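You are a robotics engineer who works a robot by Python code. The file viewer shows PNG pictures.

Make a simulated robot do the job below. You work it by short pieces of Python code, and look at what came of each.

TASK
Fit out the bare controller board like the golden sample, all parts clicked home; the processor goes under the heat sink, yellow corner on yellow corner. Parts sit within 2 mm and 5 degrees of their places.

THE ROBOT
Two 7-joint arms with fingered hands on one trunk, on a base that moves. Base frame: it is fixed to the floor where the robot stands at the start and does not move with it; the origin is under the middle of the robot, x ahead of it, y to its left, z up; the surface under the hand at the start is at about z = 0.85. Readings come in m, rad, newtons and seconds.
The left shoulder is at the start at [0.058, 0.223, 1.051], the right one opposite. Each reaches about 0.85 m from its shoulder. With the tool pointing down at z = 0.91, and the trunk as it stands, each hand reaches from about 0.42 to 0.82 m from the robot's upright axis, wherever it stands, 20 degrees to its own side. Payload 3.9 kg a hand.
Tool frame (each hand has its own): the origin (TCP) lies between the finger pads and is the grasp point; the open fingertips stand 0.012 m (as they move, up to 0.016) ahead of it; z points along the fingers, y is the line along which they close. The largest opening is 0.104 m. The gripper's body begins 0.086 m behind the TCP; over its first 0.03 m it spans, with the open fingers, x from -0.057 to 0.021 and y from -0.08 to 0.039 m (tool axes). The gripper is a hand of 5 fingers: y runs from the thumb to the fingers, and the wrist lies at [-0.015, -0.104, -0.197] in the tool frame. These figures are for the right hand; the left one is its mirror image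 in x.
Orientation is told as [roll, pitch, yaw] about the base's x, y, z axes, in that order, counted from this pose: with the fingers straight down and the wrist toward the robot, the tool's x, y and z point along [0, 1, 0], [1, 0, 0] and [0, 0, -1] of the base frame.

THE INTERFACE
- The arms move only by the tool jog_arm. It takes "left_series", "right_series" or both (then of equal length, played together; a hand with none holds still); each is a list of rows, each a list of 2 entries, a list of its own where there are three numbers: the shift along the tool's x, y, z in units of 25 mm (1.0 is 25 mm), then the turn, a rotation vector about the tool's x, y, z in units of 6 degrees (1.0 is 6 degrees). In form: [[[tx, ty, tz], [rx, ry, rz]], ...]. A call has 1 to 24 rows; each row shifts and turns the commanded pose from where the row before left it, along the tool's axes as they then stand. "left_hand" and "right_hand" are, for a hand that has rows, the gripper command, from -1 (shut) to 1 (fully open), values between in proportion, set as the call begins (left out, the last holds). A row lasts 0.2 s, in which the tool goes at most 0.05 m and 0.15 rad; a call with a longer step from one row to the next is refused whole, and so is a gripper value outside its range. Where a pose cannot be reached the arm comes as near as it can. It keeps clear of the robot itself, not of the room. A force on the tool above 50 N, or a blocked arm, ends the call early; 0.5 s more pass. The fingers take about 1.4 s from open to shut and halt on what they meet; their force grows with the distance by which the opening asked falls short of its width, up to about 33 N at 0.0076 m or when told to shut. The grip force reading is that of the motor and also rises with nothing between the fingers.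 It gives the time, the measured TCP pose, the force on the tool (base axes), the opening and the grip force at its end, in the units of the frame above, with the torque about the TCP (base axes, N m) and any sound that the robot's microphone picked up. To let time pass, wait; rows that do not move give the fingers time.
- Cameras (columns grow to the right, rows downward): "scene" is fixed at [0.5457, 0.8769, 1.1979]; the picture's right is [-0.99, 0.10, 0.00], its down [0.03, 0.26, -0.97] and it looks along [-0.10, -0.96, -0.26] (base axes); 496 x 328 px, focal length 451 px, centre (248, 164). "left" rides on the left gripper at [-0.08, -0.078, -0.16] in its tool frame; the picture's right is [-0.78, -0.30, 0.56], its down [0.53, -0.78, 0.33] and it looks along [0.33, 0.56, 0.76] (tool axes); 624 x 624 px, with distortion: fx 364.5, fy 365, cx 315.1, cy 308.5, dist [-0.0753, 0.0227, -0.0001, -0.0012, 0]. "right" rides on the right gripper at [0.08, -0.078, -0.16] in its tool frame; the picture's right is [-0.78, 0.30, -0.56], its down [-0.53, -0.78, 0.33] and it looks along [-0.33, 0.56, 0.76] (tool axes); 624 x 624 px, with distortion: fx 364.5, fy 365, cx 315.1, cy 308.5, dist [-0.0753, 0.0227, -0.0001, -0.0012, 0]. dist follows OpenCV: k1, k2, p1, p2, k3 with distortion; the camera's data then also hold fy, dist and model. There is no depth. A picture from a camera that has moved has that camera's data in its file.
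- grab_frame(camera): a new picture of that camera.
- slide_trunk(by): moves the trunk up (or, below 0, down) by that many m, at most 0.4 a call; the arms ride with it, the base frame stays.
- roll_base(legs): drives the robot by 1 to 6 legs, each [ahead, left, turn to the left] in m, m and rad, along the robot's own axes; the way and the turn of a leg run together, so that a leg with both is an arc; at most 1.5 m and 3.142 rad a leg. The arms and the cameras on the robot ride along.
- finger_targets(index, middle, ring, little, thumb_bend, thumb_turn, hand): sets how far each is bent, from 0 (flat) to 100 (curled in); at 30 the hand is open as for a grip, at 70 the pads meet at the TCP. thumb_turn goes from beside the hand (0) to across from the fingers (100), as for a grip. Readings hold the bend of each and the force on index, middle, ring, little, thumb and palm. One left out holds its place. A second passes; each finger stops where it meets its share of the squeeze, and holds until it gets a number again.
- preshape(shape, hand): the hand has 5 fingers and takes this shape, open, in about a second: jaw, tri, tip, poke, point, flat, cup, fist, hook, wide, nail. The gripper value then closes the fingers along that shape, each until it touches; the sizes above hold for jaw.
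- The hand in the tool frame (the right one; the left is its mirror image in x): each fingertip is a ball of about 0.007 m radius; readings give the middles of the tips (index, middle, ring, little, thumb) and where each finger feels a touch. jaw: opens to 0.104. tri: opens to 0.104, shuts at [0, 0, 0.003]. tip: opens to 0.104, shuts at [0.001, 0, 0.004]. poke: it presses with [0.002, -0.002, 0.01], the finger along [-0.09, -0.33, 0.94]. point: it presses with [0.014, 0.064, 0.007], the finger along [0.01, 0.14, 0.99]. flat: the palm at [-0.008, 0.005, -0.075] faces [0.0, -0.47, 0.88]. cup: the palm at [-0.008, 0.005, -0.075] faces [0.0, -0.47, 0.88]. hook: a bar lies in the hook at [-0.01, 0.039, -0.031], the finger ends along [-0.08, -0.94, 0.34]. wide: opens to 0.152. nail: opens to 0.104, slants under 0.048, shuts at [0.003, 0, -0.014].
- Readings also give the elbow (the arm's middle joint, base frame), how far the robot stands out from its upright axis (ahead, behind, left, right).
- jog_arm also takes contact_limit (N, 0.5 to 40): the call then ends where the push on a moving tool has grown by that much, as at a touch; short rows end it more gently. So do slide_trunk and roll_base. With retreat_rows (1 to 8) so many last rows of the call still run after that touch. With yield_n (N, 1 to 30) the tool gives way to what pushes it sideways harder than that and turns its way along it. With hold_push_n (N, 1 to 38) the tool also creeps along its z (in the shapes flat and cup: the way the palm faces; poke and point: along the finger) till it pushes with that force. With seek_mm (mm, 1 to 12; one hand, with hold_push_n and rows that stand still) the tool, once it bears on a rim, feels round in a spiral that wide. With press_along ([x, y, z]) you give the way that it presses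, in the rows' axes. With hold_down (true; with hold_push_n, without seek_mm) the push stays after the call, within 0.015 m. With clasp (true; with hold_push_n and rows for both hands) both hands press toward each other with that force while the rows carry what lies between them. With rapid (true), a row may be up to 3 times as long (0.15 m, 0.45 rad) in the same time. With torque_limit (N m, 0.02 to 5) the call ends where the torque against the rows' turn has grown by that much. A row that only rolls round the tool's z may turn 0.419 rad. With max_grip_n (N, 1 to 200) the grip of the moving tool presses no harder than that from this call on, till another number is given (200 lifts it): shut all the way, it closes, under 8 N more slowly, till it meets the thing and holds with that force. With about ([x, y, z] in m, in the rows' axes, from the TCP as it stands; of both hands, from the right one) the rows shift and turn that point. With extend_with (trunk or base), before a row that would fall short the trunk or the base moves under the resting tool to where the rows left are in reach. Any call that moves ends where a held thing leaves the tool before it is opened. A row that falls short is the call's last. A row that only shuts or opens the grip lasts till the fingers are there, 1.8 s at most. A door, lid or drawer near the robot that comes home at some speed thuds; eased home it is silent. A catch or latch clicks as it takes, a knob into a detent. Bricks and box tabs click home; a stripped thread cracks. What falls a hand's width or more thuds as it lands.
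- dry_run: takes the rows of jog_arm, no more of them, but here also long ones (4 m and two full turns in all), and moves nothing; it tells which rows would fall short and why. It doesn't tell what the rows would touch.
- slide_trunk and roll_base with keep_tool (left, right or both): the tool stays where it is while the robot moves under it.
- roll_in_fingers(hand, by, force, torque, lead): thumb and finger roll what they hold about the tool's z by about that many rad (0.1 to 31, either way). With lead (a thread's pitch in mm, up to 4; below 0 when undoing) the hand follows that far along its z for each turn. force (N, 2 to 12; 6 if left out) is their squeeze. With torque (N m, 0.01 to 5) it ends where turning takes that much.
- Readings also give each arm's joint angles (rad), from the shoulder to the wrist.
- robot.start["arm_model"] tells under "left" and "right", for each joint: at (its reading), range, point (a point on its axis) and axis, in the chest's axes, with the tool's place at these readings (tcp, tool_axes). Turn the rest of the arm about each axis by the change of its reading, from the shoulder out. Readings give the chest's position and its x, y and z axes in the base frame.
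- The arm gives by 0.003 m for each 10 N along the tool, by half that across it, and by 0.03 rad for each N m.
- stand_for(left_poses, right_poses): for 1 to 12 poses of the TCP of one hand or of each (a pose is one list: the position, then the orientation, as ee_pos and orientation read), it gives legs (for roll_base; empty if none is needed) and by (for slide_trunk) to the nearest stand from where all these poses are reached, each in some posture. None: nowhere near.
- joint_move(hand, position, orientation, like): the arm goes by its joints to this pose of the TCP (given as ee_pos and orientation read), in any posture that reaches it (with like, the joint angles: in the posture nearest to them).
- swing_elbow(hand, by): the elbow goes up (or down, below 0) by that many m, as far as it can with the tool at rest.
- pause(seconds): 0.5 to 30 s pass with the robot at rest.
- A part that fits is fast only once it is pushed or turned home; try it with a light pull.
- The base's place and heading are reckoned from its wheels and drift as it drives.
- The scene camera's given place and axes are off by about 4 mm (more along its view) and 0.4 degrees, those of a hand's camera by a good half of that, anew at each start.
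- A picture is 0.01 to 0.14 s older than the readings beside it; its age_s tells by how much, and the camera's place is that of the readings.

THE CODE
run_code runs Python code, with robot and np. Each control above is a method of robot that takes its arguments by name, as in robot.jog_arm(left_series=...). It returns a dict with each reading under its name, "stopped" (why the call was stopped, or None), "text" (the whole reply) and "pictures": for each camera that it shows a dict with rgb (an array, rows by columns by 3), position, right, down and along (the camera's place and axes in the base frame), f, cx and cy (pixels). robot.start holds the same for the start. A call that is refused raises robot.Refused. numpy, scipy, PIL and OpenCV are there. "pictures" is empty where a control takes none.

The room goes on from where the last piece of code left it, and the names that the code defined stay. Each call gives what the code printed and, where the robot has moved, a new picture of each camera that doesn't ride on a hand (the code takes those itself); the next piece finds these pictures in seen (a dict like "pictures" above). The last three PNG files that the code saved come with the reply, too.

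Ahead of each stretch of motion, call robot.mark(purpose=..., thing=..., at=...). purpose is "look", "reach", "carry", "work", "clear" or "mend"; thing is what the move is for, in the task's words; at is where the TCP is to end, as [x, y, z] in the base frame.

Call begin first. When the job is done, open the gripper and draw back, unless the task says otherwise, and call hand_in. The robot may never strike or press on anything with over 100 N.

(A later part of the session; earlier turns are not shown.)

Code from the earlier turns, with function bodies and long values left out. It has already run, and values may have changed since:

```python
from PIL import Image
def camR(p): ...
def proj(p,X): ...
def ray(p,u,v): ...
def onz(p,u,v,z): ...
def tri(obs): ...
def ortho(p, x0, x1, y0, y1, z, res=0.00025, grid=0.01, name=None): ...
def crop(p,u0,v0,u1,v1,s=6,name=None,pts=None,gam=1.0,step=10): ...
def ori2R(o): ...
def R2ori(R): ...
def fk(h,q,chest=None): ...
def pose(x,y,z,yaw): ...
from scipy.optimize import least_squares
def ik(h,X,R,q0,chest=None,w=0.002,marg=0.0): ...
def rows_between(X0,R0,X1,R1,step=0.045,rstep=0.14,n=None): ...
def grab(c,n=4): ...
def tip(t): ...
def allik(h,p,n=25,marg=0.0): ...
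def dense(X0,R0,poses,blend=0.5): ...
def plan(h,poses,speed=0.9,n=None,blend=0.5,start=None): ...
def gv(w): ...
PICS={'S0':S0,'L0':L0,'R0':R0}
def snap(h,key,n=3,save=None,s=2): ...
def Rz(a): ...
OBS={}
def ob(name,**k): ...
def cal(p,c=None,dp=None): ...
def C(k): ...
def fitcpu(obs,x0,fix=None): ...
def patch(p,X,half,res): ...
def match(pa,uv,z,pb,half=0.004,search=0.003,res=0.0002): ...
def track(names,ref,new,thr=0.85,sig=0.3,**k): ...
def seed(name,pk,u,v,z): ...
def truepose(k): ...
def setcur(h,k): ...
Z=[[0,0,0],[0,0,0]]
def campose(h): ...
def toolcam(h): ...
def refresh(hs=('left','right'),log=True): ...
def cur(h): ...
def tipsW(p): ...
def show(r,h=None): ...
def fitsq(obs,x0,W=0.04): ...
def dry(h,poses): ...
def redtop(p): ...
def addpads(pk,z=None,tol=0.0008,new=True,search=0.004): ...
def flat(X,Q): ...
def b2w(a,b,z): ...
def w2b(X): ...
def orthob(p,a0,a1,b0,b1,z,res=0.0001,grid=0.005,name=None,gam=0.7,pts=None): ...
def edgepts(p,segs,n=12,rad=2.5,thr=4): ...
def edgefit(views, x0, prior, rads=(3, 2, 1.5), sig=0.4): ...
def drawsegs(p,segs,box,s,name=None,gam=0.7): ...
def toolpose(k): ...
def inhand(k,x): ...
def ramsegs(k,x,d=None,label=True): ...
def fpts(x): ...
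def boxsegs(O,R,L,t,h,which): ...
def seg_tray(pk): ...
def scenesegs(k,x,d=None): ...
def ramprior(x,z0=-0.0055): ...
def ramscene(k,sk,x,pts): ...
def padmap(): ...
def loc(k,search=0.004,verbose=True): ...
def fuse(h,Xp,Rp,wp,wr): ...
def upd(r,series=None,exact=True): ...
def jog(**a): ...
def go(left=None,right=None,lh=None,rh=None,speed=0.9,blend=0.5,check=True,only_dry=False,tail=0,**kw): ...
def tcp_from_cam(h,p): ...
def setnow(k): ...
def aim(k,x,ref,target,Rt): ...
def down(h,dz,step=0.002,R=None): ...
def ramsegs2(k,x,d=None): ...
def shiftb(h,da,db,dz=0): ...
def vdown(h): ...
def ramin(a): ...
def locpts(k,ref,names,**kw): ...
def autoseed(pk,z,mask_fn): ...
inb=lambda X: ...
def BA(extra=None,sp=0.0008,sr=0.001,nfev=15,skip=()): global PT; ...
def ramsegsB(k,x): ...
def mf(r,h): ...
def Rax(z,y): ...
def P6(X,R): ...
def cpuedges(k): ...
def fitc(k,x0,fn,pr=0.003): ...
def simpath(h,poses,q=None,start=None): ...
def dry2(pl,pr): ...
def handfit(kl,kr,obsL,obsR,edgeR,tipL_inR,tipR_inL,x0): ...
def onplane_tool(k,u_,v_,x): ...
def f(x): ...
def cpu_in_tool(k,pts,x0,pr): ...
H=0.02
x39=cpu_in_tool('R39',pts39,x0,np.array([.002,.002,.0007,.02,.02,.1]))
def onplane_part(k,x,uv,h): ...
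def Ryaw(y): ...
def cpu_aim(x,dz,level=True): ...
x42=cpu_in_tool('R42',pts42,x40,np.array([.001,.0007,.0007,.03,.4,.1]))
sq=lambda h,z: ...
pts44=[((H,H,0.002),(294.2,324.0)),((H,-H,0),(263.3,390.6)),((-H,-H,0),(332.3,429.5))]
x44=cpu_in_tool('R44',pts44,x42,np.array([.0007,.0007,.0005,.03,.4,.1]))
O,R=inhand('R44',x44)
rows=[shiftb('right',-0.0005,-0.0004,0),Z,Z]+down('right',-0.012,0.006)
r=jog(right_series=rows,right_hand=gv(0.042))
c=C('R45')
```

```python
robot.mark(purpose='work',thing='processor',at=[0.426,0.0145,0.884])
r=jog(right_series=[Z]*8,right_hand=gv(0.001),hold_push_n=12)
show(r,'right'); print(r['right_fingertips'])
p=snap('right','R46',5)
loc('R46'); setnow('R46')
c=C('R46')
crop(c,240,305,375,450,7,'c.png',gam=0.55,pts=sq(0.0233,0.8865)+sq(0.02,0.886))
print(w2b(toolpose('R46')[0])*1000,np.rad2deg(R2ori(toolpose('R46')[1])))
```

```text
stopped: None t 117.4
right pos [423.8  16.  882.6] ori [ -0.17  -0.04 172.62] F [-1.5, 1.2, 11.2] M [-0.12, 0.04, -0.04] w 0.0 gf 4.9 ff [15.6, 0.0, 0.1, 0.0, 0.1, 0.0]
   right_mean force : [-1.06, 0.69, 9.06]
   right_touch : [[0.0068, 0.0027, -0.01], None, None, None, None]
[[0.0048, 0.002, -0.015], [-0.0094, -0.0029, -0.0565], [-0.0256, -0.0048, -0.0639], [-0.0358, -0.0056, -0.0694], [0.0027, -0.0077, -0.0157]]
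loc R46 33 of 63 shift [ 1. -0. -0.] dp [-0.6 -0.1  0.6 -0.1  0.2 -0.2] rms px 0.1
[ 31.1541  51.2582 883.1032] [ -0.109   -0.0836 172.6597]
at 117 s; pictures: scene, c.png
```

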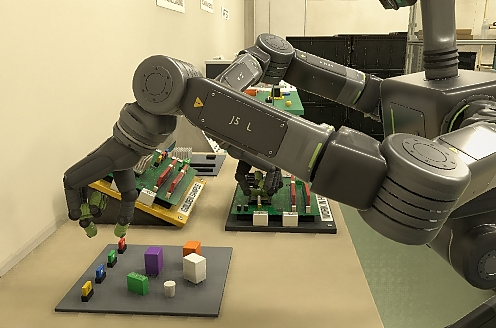

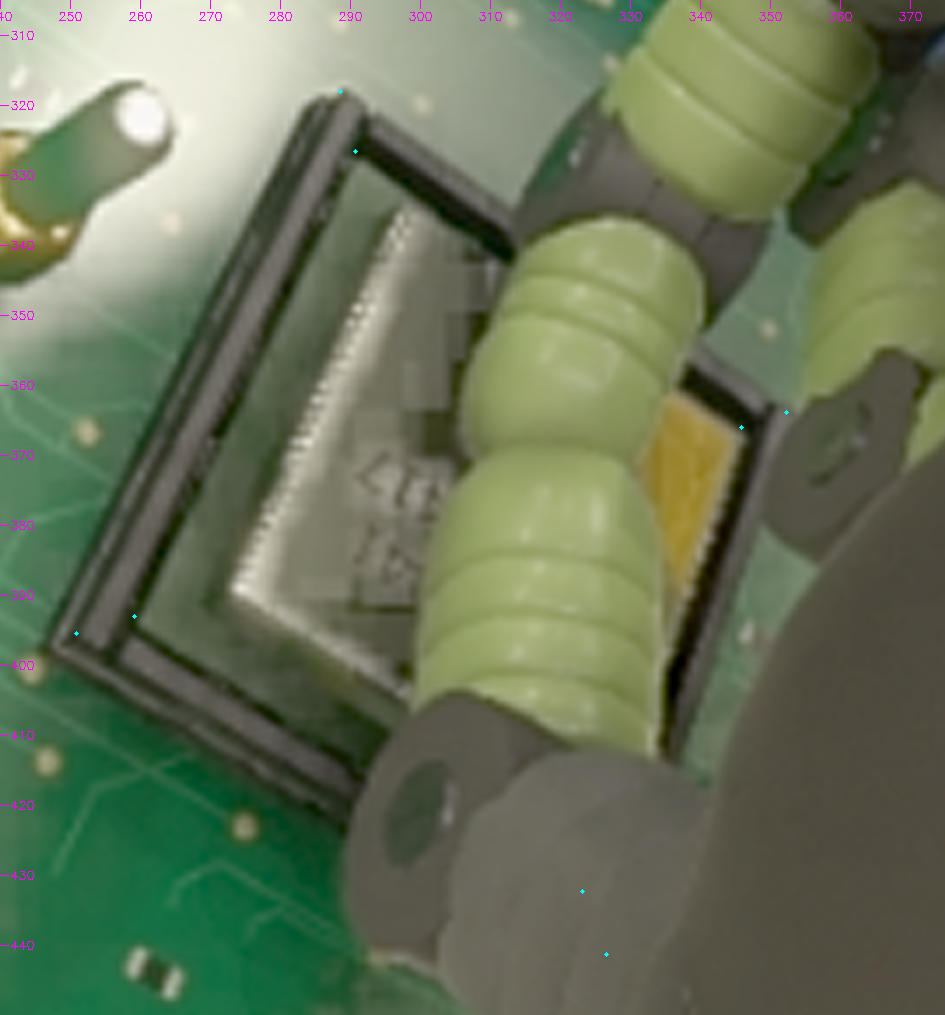

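```python
def backproj_part(k,x,uv,h):
    O,R=inhand(k,x); c=C(k); d=ray(c,*uv); o=R.T@(c['position']-O); dd=R.T@d; t=(-h-o[2])/dd[2]; return o+t*dd
f39=[(332.4,350.0),(344.7,385.5),(324.5,383.8)]; f42=[(329.6,347.3),(344.2,383.6),(322.7,381.4)]; f44=[(330.3,347.8),(344.1,384.8),(323.3,382.6)]
crop(PICS['R45'],250,320,350,420,10,'b.png',gam=0.7,step=10)
for hh in (0.005,0.0063):
  for k,x,f in(('R39',x39,f39),('R42',x42,f42),('R44',x44,f44)):
    print(hh,k,[np.round(backproj_part(k,x,uv,hh)[:2]*1000,1) for uv in f])
```

```text
0.005 R39 [array([-3.5, 16.6]), array([-17.2,   2.7]), array([-5.7, -2.8])]
0.005 R42 [array([-2.4, 17.3]), array([-16.4,   2.3]), array([-5.3, -2.4])]
0.005 R44 [array([-2.5, 17.3]), array([-16.7,   2.3]), array([-5.2, -2.8])]
0.0063 R39 [array([-2.8, 15.8]), array([-16.4,   2. ]), array([-5. , -3.5])]
0.0063 R42 [array([-2.1, 16.5]), array([-16. ,   1.6]), array([-4.9, -3.1])]
0.0063 R44 [array([-2. , 16.5]), array([-16. ,   1.5]), array([-4.7, -3.5])]
at 117 s; pictures: b.png
```

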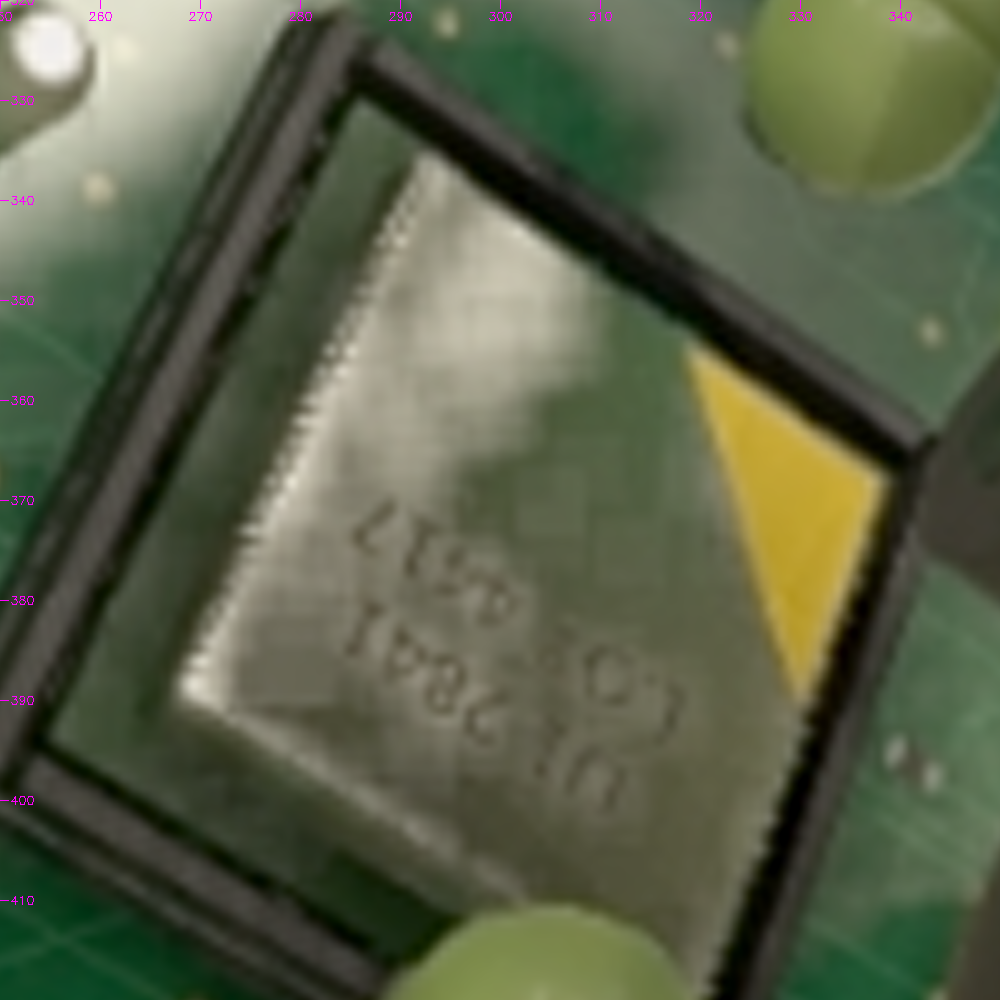

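```python
c=C('R45')
# part coords (x=-b, y=-a)
for nm,q,uv in (('A',(-2.2,16.4),(318.7,354.5)),('B',(-16.1,1.7),(330.0,390.0)),('C',(-16.2,16.3),(338.7,367.8)),('O',(-4.9,-3.3),(310.5,387.3)),('st++',(20,20),(286.2,329.5)),('st+-',(20,-20),(254.5,393.5))):
    f=lambda z:proj(c,b2w(0.0325-q[1]/1000,0.0489-q[0]/1000,z[0])).ravel()-np.array(uv)
    s=least_squares(f,[0.89],x_scale=0.001); print(nm,round(s.x[0]*1000,1),np.round(s.fun,1))
```

```text
A 890.6 [-0.2 -0.6]
B 891.5 [-0.2 -0.6]
C 891.8 [-0.4 -1. ]
O 891.0 [-0.  -0.1]
st++ 886.4 [-0.5 -0.8]
st+- 885.9 [-0.2 -0.6]
at 117 s; pictures: none, as the robot has not moved
```

```python
ims=[orthob(C(k),0.005,0.060,0.021,0.077,0.8905,res=0.0001,grid=0.005,gam=0.7) for k in('R45','R46')]
Image.fromarray(np.hstack(ims)).save('a.png')
```

```text
at 117 s; pictures: a.png
```

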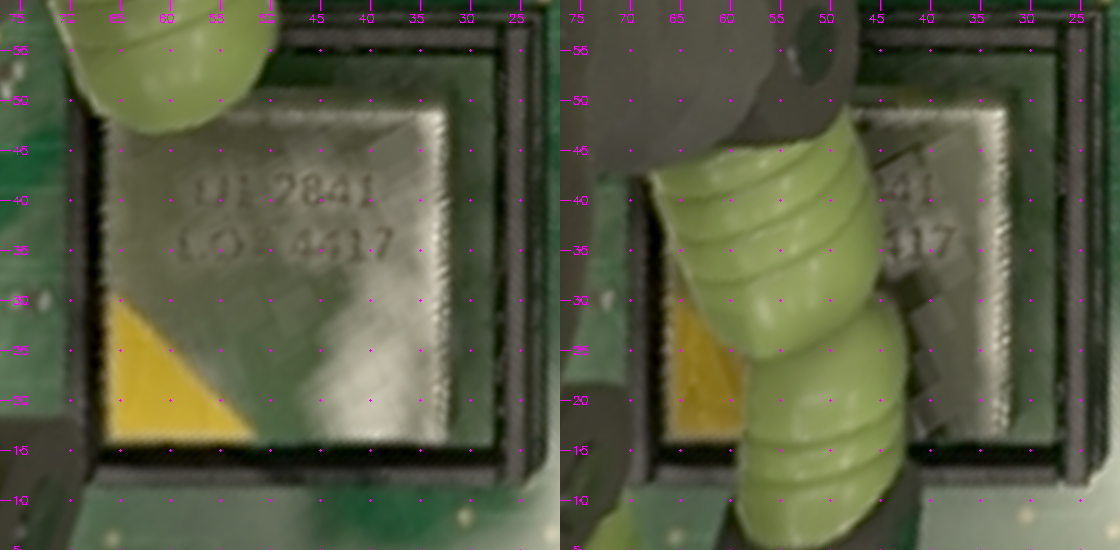

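```python
r=jog(right_series=[Z]*4,hold_push_n=20)
show(r,'right'); print(r['right_fingertips'])
p=snap('right','R47',5)
loc('R47'); setnow('R47')
ims=[orthob(C(k),0.005,0.060,0.021,0.077,0.8905,res=0.0001,grid=0.005,gam=0.7) for k in('R46','R47')]
Image.fromarray(np.hstack(ims)).save('a.png')
print(w2b(toolpose('R47')[0])*1000)
```

```text
stopped: None t 118.5
right pos [423.2  17.  882.7] ori [ -0.15   0.   172.58] F [-1.7, 0.8, 22.4] M [-0.17, 0.09, -0.05] w 0.0009 gf 4.5 ff [26.3, 0.0, 0.0, 0.1, 0.0, 0.0]
   right_mean force : [-1.96, 0.81, 17.56]
   right_touch : [[0.0073, 0.0024, -0.0097], None, None, None, None]
[[0.0045, 0.0024, -0.0164], [-0.0094, -0.0029, -0.0565], [-0.0256, -0.0048, -0.0639], [-0.0358, -0.0056, -0.0694], [0.0027, -0.0079, -0.0172]]
loc R47 33 of 67 shift [-1.4  1.4 -0. ] dp [ 1.3 -1.3 -0.2 -0.1 -0.1  0.2] rms px 0.11
[ 31.0913  51.3811 882.5747]
at 119 s; pictures: scene, a.png
```

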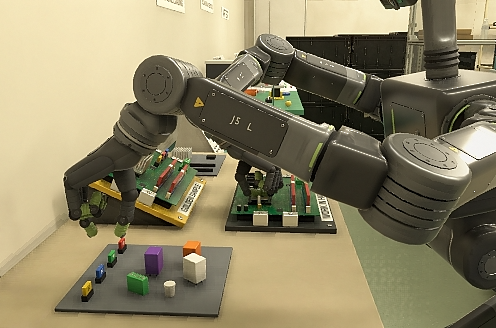

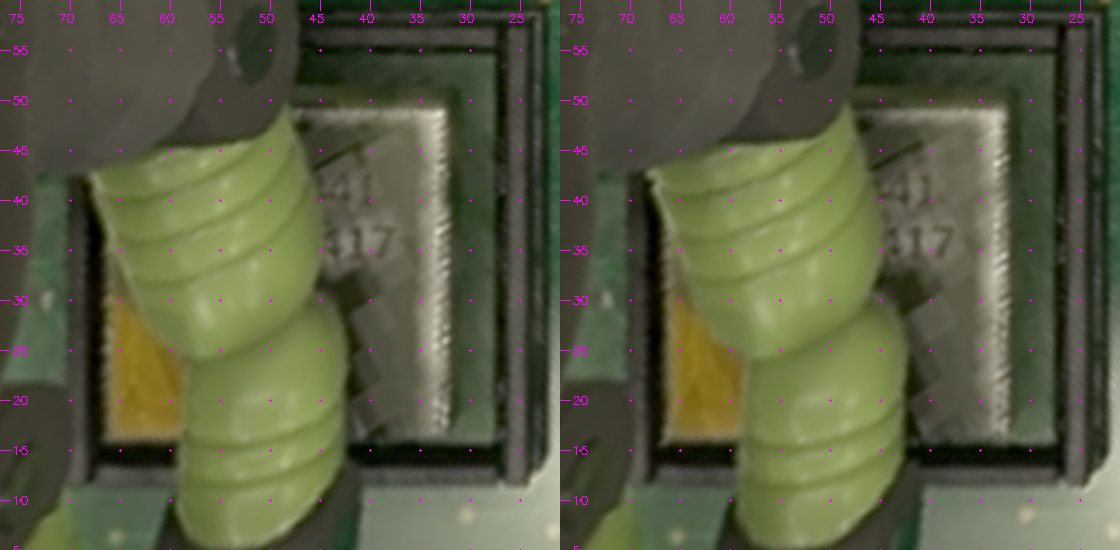

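```python
p=snap('left','L7',5,save='a.png')
Image.fromarray(PICS['R25']['rgb']).resize((1248,1248),Image.LANCZOS).save('b.png')
Image.fromarray(PICS['L1']['rgb']).resize((1248,1248),Image.LANCZOS).save('c.png')
print([k for k in PT if not k.startswith('pad')][:200])
```

```text
['rt_tray', 'rt_hole', 'rt_tab1', 'rt_tab2', 'rt_lab1', 'rt_lab2', 'rt_lid1', 'rt_lid2', 'rt_fin1', 'rt_fin2', 'g_c1', 'g_c2', 'g_c3', 'g_c4', 'g_k1', 'g_k2', 'g_s1', 'g_s2', 'g_cs1', 'g_cs2', 'g_ch1', 'g_ch2', 'g_ch3', 'g_lA', 'g_lB', 'lt_fr', 'lt_nr', 'w_s1', 'w_c1', 'w_c2', 'w_c3', 'w_stL', 'w_cs1', 'cpu_y1', 'cpu_y2', 'cpu_y3', 'cpu_s1', 'cpu_s2', 'rt_r2a', 'rt_fin3', 'rt_tray2', 'rt_r1a', 'latBl', 'endBl', 'latBr', 'w_s2', 'w_cs2', 'w_cs4', 'w_stR', 'w_c4', 'cpuY1', 'cpuY2', 'cpuY0', 'rt_fin4', 'cu_pp', 'cu_pm', 'cu_mm', 'cu_mp']
at 119 s; pictures: a.png, b.png, c.png
```

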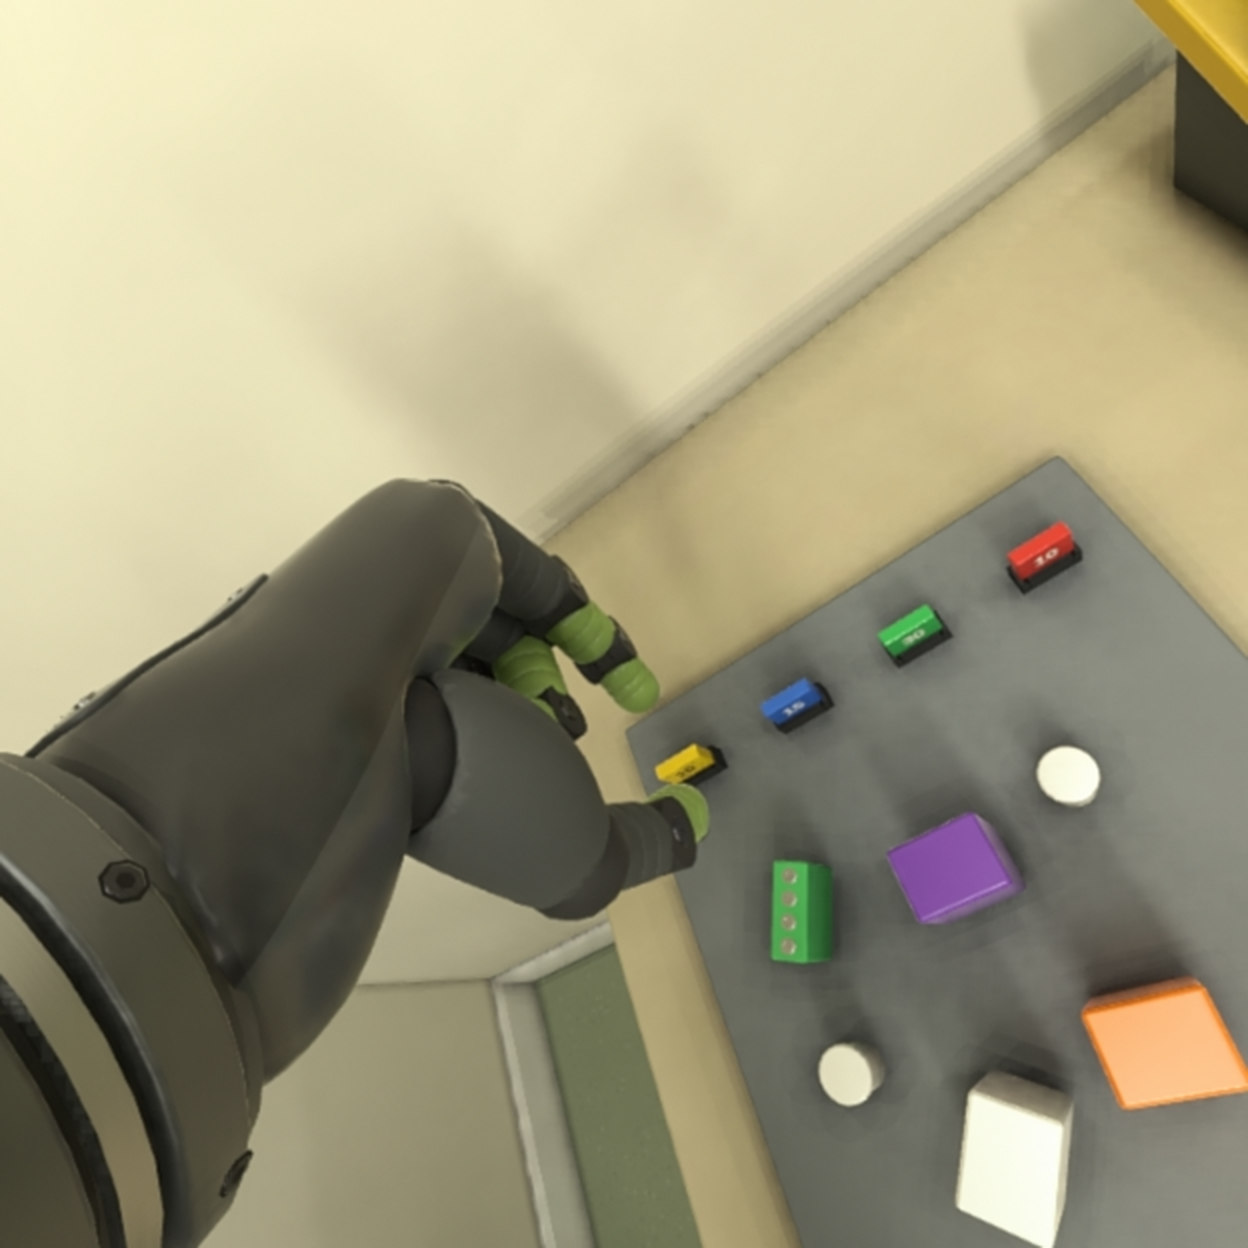

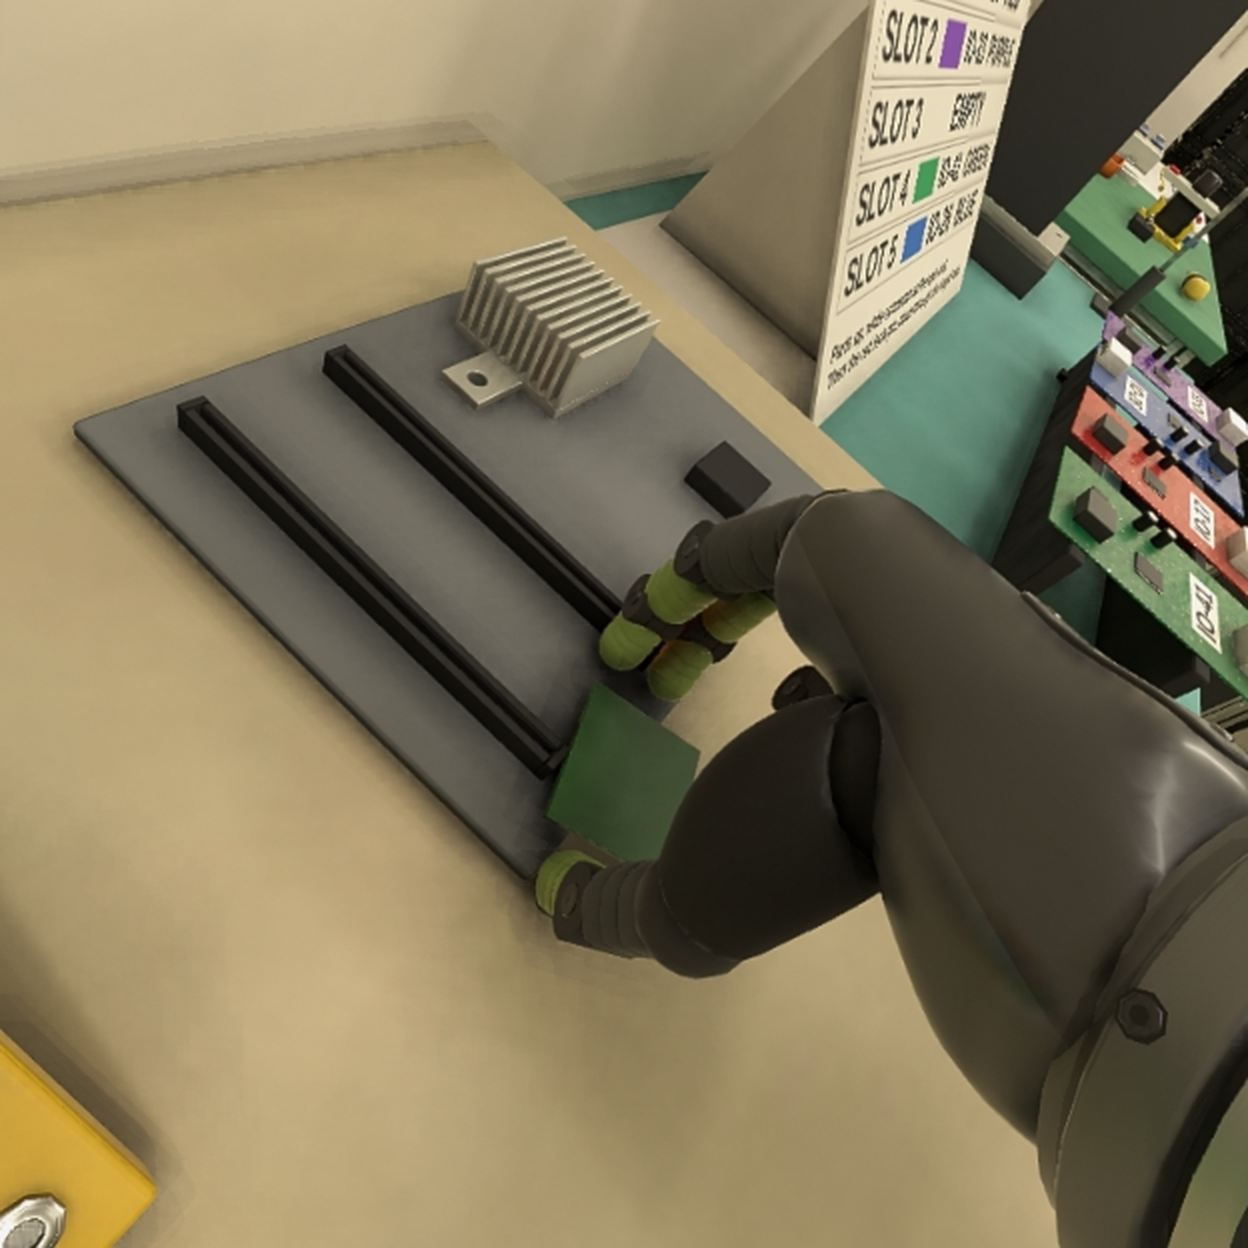

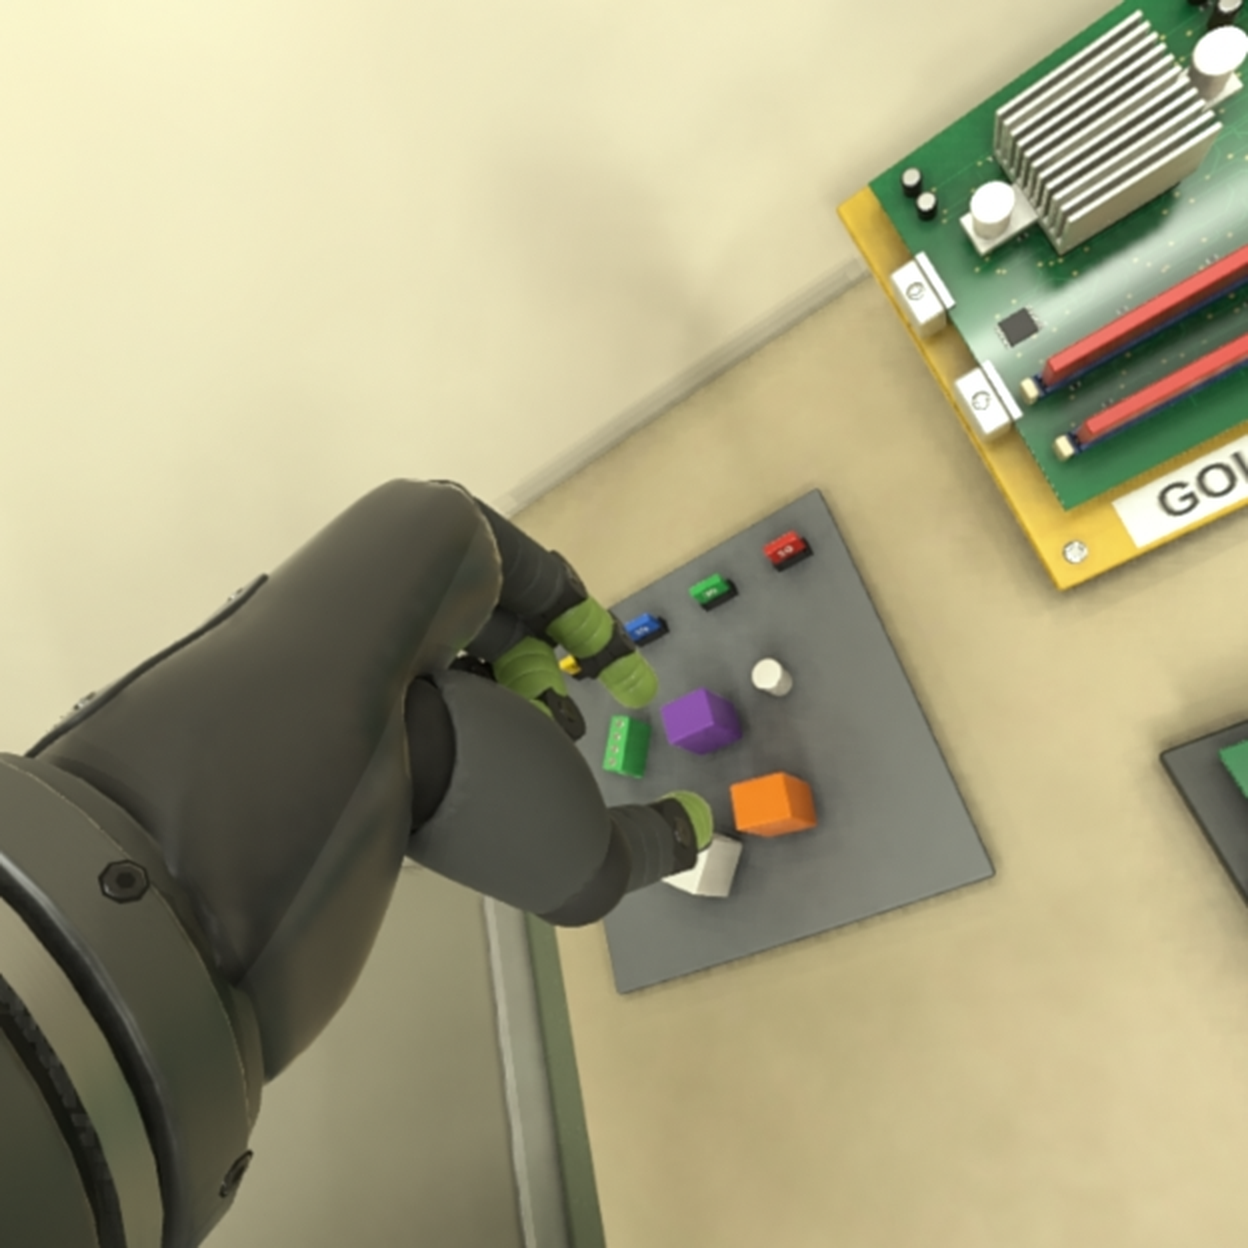

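```python
for n in ['rt_hole','rt_tab1','rt_tab2','rt_fin1','rt_fin2','rt_fin3','rt_fin4']:
    print(n,np.round(PT[n]*1000,1),np.round(w2b(PT[n])*1000,1),{k:np.round(v[:2],1).tolist() for k,v in OBS[n].items()})
crop(C('R25'),210,110,340,215,8,'a.png',gam=0.8,pts=[PT[n] for n in ['rt_hole','rt_tab1','rt_tab2','rt_fin1','rt_fin2','rt_fin3','rt_fin4']])
uv=proj(C('R23'),np.array([0.6,-0.449,0.87])).ravel(); print(uv)
crop(C('R23'),uv[0]-75,uv[1]-65,uv[0]+65,uv[1]+65,7,'b.png',gam=0.8,pts=[PT[n] for n in ['rt_hole','rt_tab1','rt_tab2','rt_fin1','rt_fin2','rt_fin3','rt_fin4']])
crop(C('L1'),470,0,624,135,7,'c.png',gam=1.0)
```

```text
rt_hole [ 607.4 -409.3  859. ] [ 284.8 -334.9  859. ] {'R0': [307.6, 374.0], 'R1': [228.4, 258.3], 'R2': [258.4, 234.3], 'R4': [261.7, 258.3], 'R3': [271.9, 220.5], 'R5': [285.7, 240.3], 'R17': [241.5, 303.9], 'R23': [229.0, 202.1], 'R24': [233.7, 187.8], 'R25': [238.4, 189.3], 'R27': [238.6, 190.3]}
rt_tab1 [ 617.7 -402.1  858.8] [ 293.8 -326.1  858.8] {'R0': [306.3, 366.3], 'R1': [224.0, 244.8], 'R2': [252.8, 218.5], 'R4': [252.6, 248.1], 'R3': [265.9, 203.8], 'R5': [269.5, 241.5], 'R17': [223.5, 307.4], 'R23': [211.9, 198.6], 'R24': [215.8, 183.8], 'R25': [220.3, 184.7], 'R27': [220.6, 185.7]}
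rt_tab2 [ 600.1 -398.9  858.8] [ 275.9 -326.   858.8] {'R0': [300.9, 374.7], 'R1': [214.1, 259.7], 'R2': [242.3, 235.4], 'R4': [253.1, 265.4], 'R3': [255.1, 221.0], 'R5': [291.7, 257.7], 'R17': [247.4, 322.8], 'R23': [229.0, 214.3], 'R24': [234.1, 200.2], 'R25': [239.0, 202.2], 'R27': [239.2, 203.0]}
rt_fin1 [ 630.1 -428.6  885. ] [ 310.6 -350.   885. ] {'R0': [329.8, 364.4], 'R1': [269.8, 233.2], 'R2': [307.3, 204.6], 'R4': [288.1, 223.9], 'R3': [324.4, 189.5], 'R5': [281.3, 180.1], 'R17': [233.1, 245.7], 'R23': [226.0, 147.6], 'R24': [230.7, 129.7], 'R25': [236.9, 130.1], 'R27': [237.2, 131.5]}
rt_fin2 [ 578.9 -419.3  885.4] [ 258.5 -349.8  885.4] {'R0': [316.3, 389.3], 'R1': [243.5, 279.3], 'R2': [280.8, 256.6], 'R4': [292.4, 275.4], 'R3': [297.7, 242.5], 'R5': [344.9, 230.2], 'R17': [303.7, 294.3], 'R23': [275.8, 191.5], 'R24': [284.1, 175.3], 'R25': [291.0, 179.0], 'R27': [290.9, 180.1]}
rt_fin3 [ 621.  -480.   884.8] [ 310.6 -402.2  884.8] {'R1': [318.4, 270.0], 'R2': [361.8, 249.1], 'R4': [332.8, 236.9], 'R3': [380.6, 238.0], 'R5': [307.5, 137.2], 'R17': [266.8, 191.7], 'R23': [270.8, 131.6], 'R24': [277.3, 115.7], 'R25': [282.1, 117.5], 'R27': [282.1, 118.7]}
rt_fin4 [ 570.3 -471.3  885. ] [ 259.1 -402.4  885. ] {'R23': [315.9, 170.2], 'R5': [361.6, 183.9], 'R24': [325.2, 155.3], 'R25': [330.2, 159.5], 'R27': [330.2, 160.6]}
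[267.3607 175.0314]
at 119 s; pictures: a.png, b.png, c.png
```

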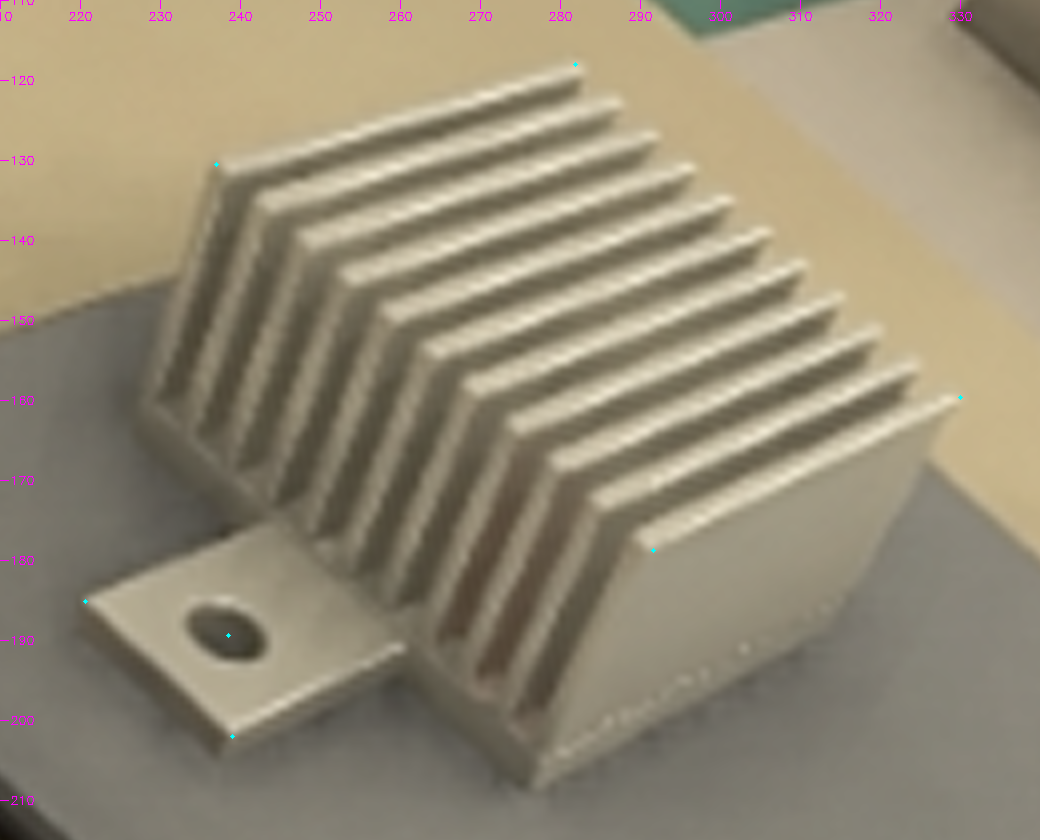

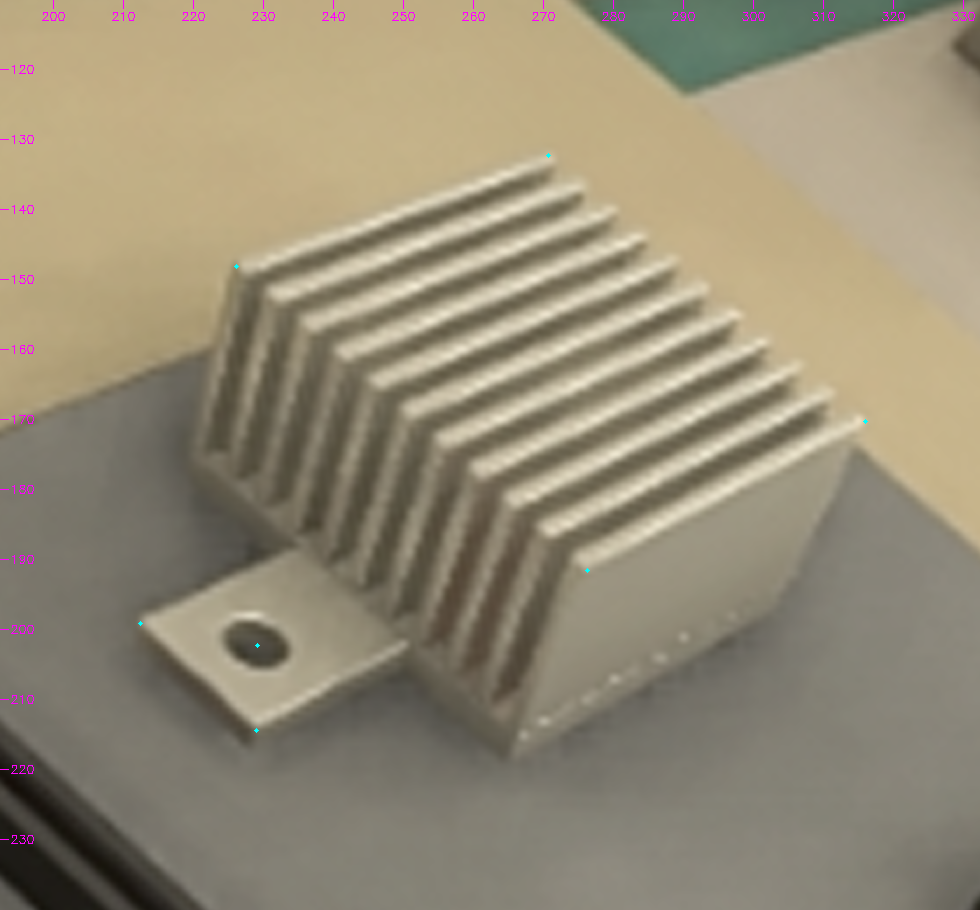

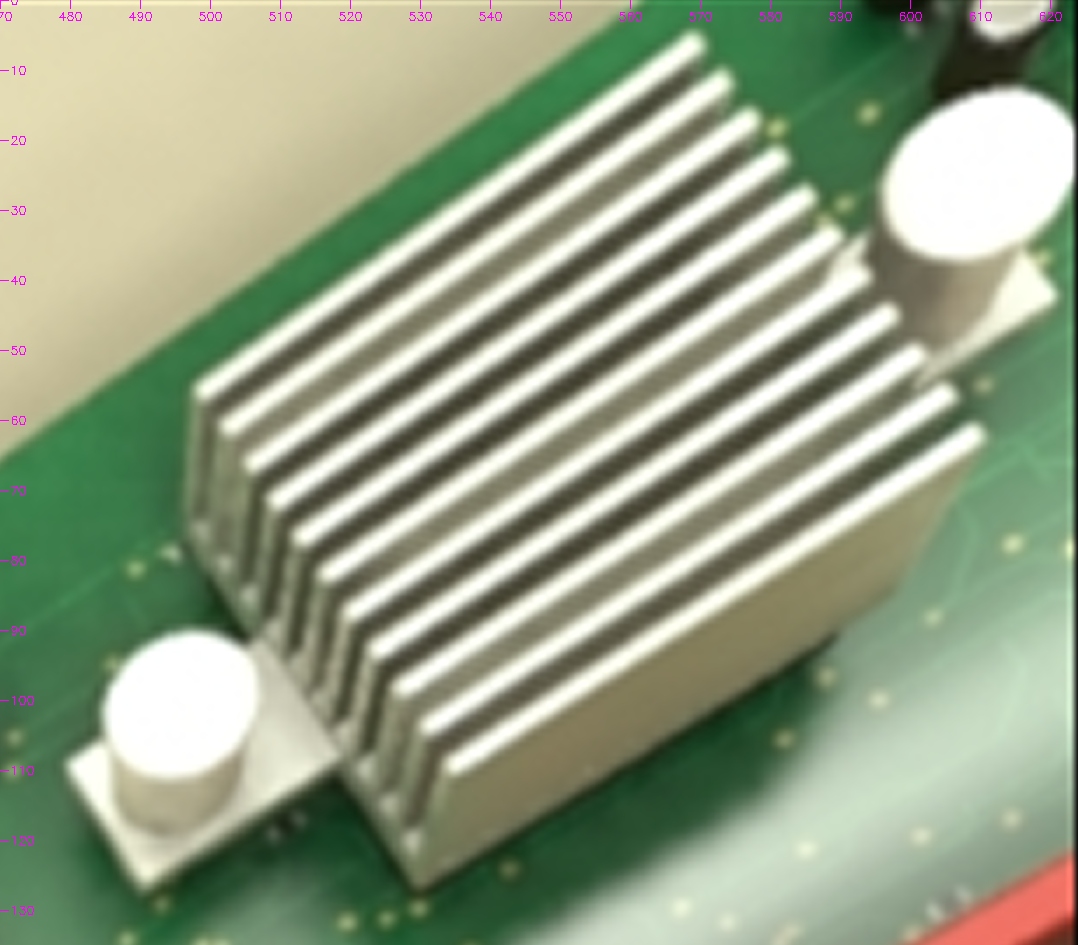

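```python
print(PT['lt_fr'],PT['lt_nr'],OBS['lt_fr'],OBS['lt_nr'])
print({k:(PICS[k]['cam'],np.round(PICS[k]['position'],3).tolist()) for k in PICS if k[0] in 'L'})
crop(PICS['L7'],310,320,440,410,9,'a.png',gam=0.8)
crop(PICS['L7'],425,220,560,345,8,'b.png',gam=0.8)
crop(PICS['S0'],50,230,240,325,7,'c.png',gam=0.8)
```

```text
[0.7096 0.1269 0.8528] [0.4932 0.165  0.8525] {'L0': (361.5, 240, 0.7), 'R0': (22.6, 120, 0.7), 'S0': (107.5, 243.5, 0.7), 'L1': (np.float64(408.9019154385004), np.float64(244.13688175555808), 0.3), 'R10': (np.float64(268.58289566041395), np.float64(71.2133350315467), 0.6)} {'L0': (406.5, 397.5, 0.7), 'S0': (232.3, 246.8, 0.7), 'L1': (np.float64(497.47212921691903), np.float64(437.5951839705474), 0.3), 'R10': (np.float64(139.89425545225157), np.float64(162.6798293218694), 0.6)}
{'L0': ('left', [0.385, 0.062, 1.228]), 'L1': ('left', [0.458, 0.129, 1.199]), 'L2': ('left', [0.432, -0.119, 1.221]), 'L3': ('left', [0.408, -0.144, 1.198]), 'L4': ('left', [0.406, -0.145, 1.196]), 'L5': ('left', [0.406, -0.145, 1.196]), 'L6': ('left', [0.588, 0.214, 1.109]), 'L7': ('left', [0.588, 0.215, 1.108])}
at 119 s; pictures: a.png, b.png, c.png
```

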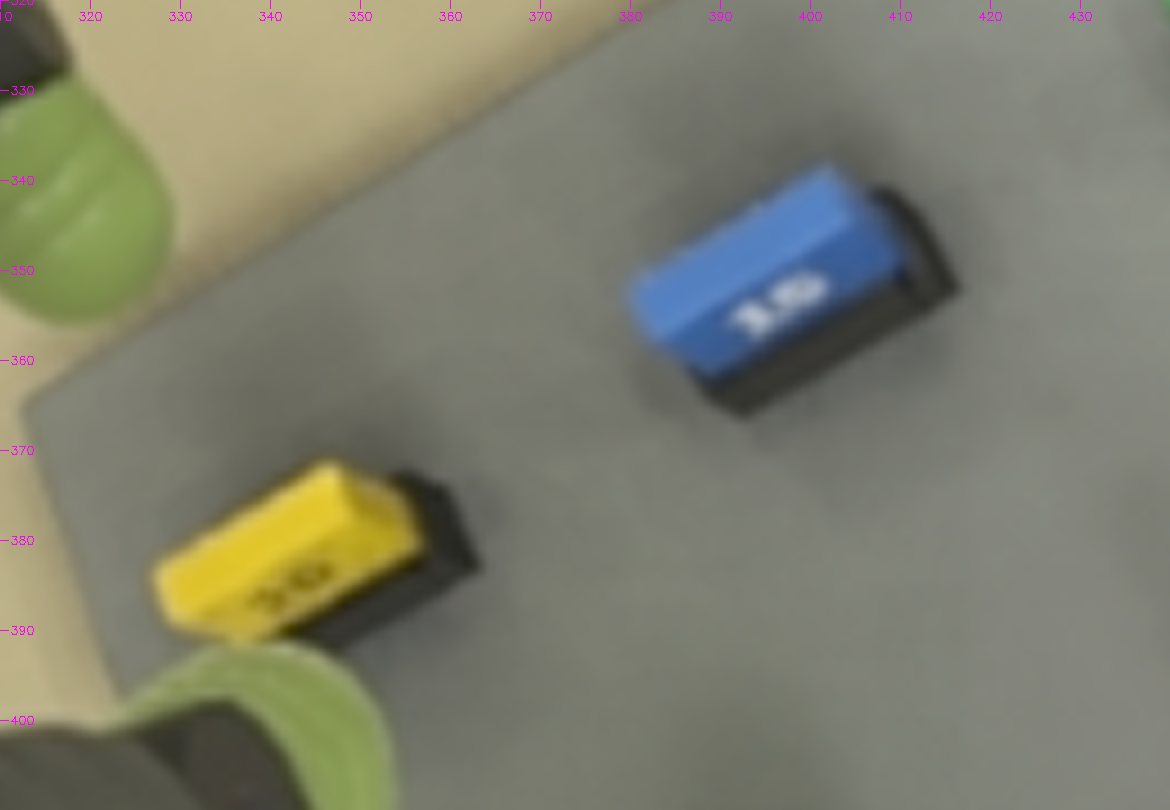

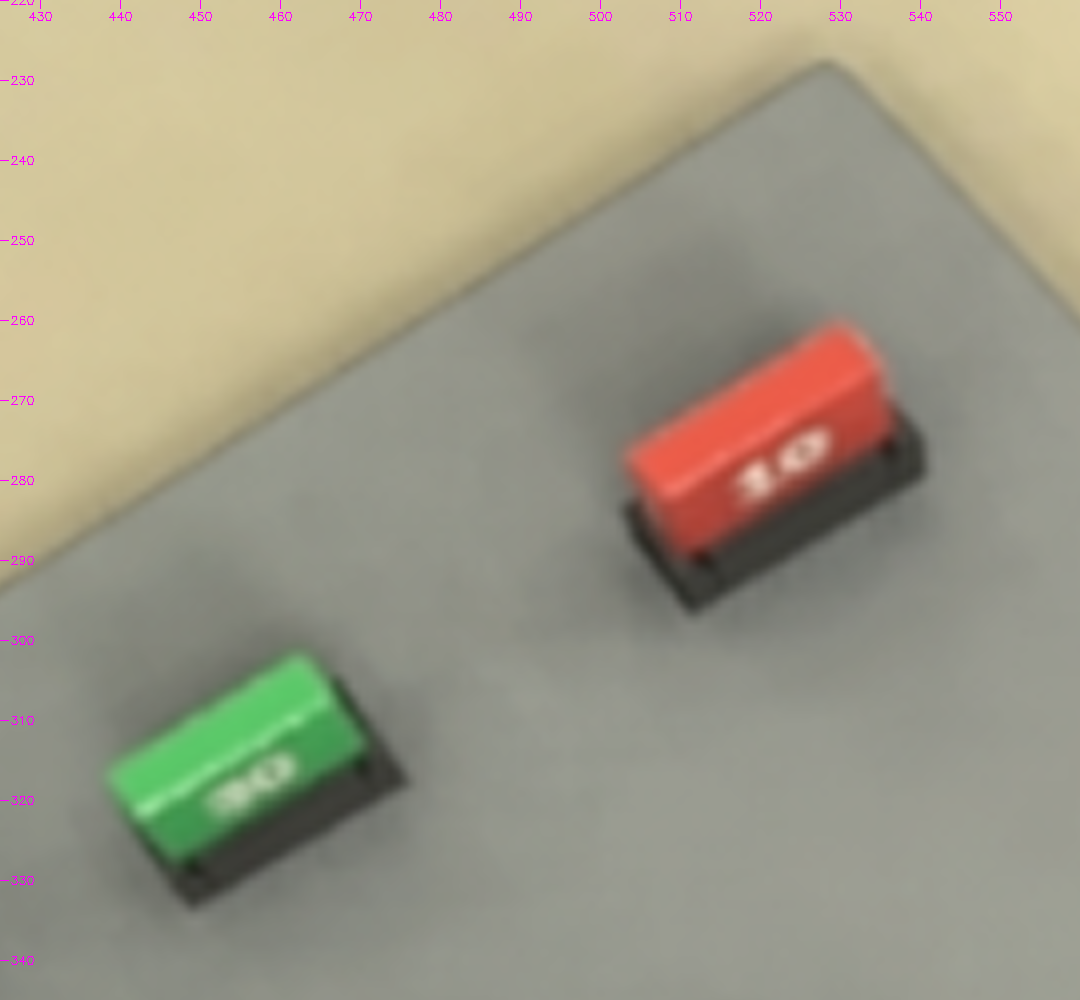

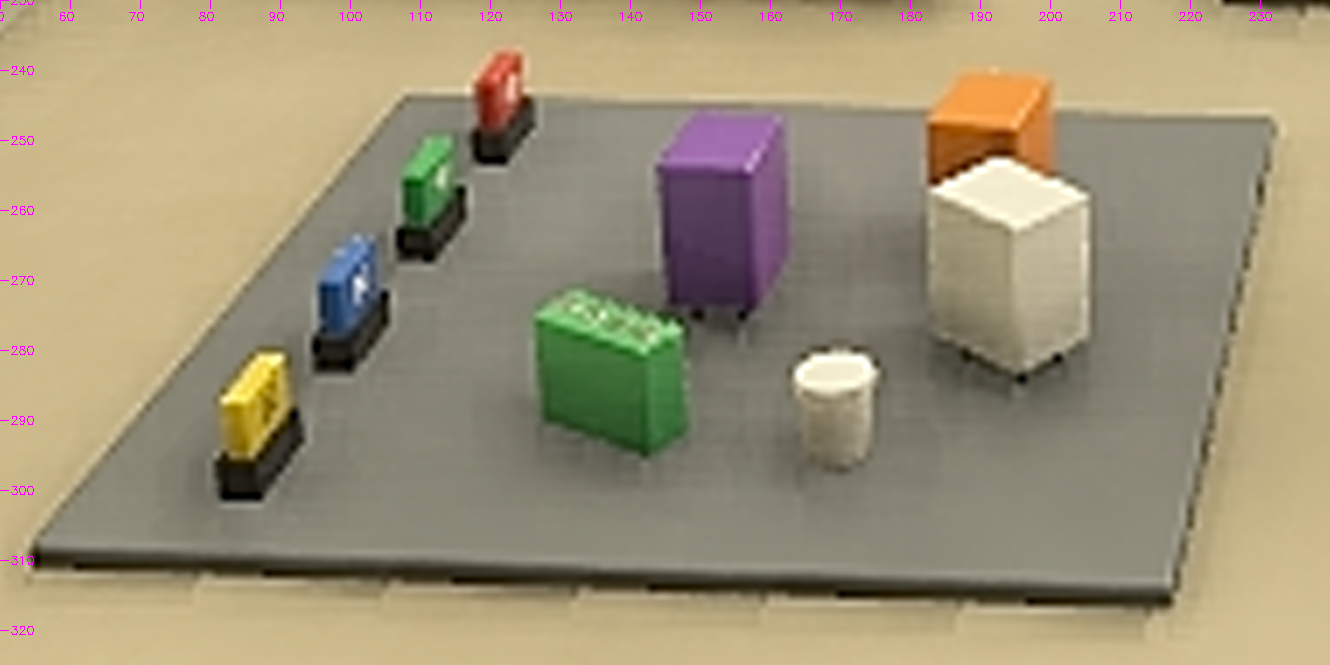

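```python
crop(PICS['L7'],375,360,565,500,6,'a.png',gam=1.0)
crop(PICS['L7'],400,480,624,624,5,'b.png',gam=1.3)
crop(PICS['L1'],285,255,420,455,6,'c.png',gam=1.0)
```

```text
at 119 s; pictures: a.png, b.png, c.png
```

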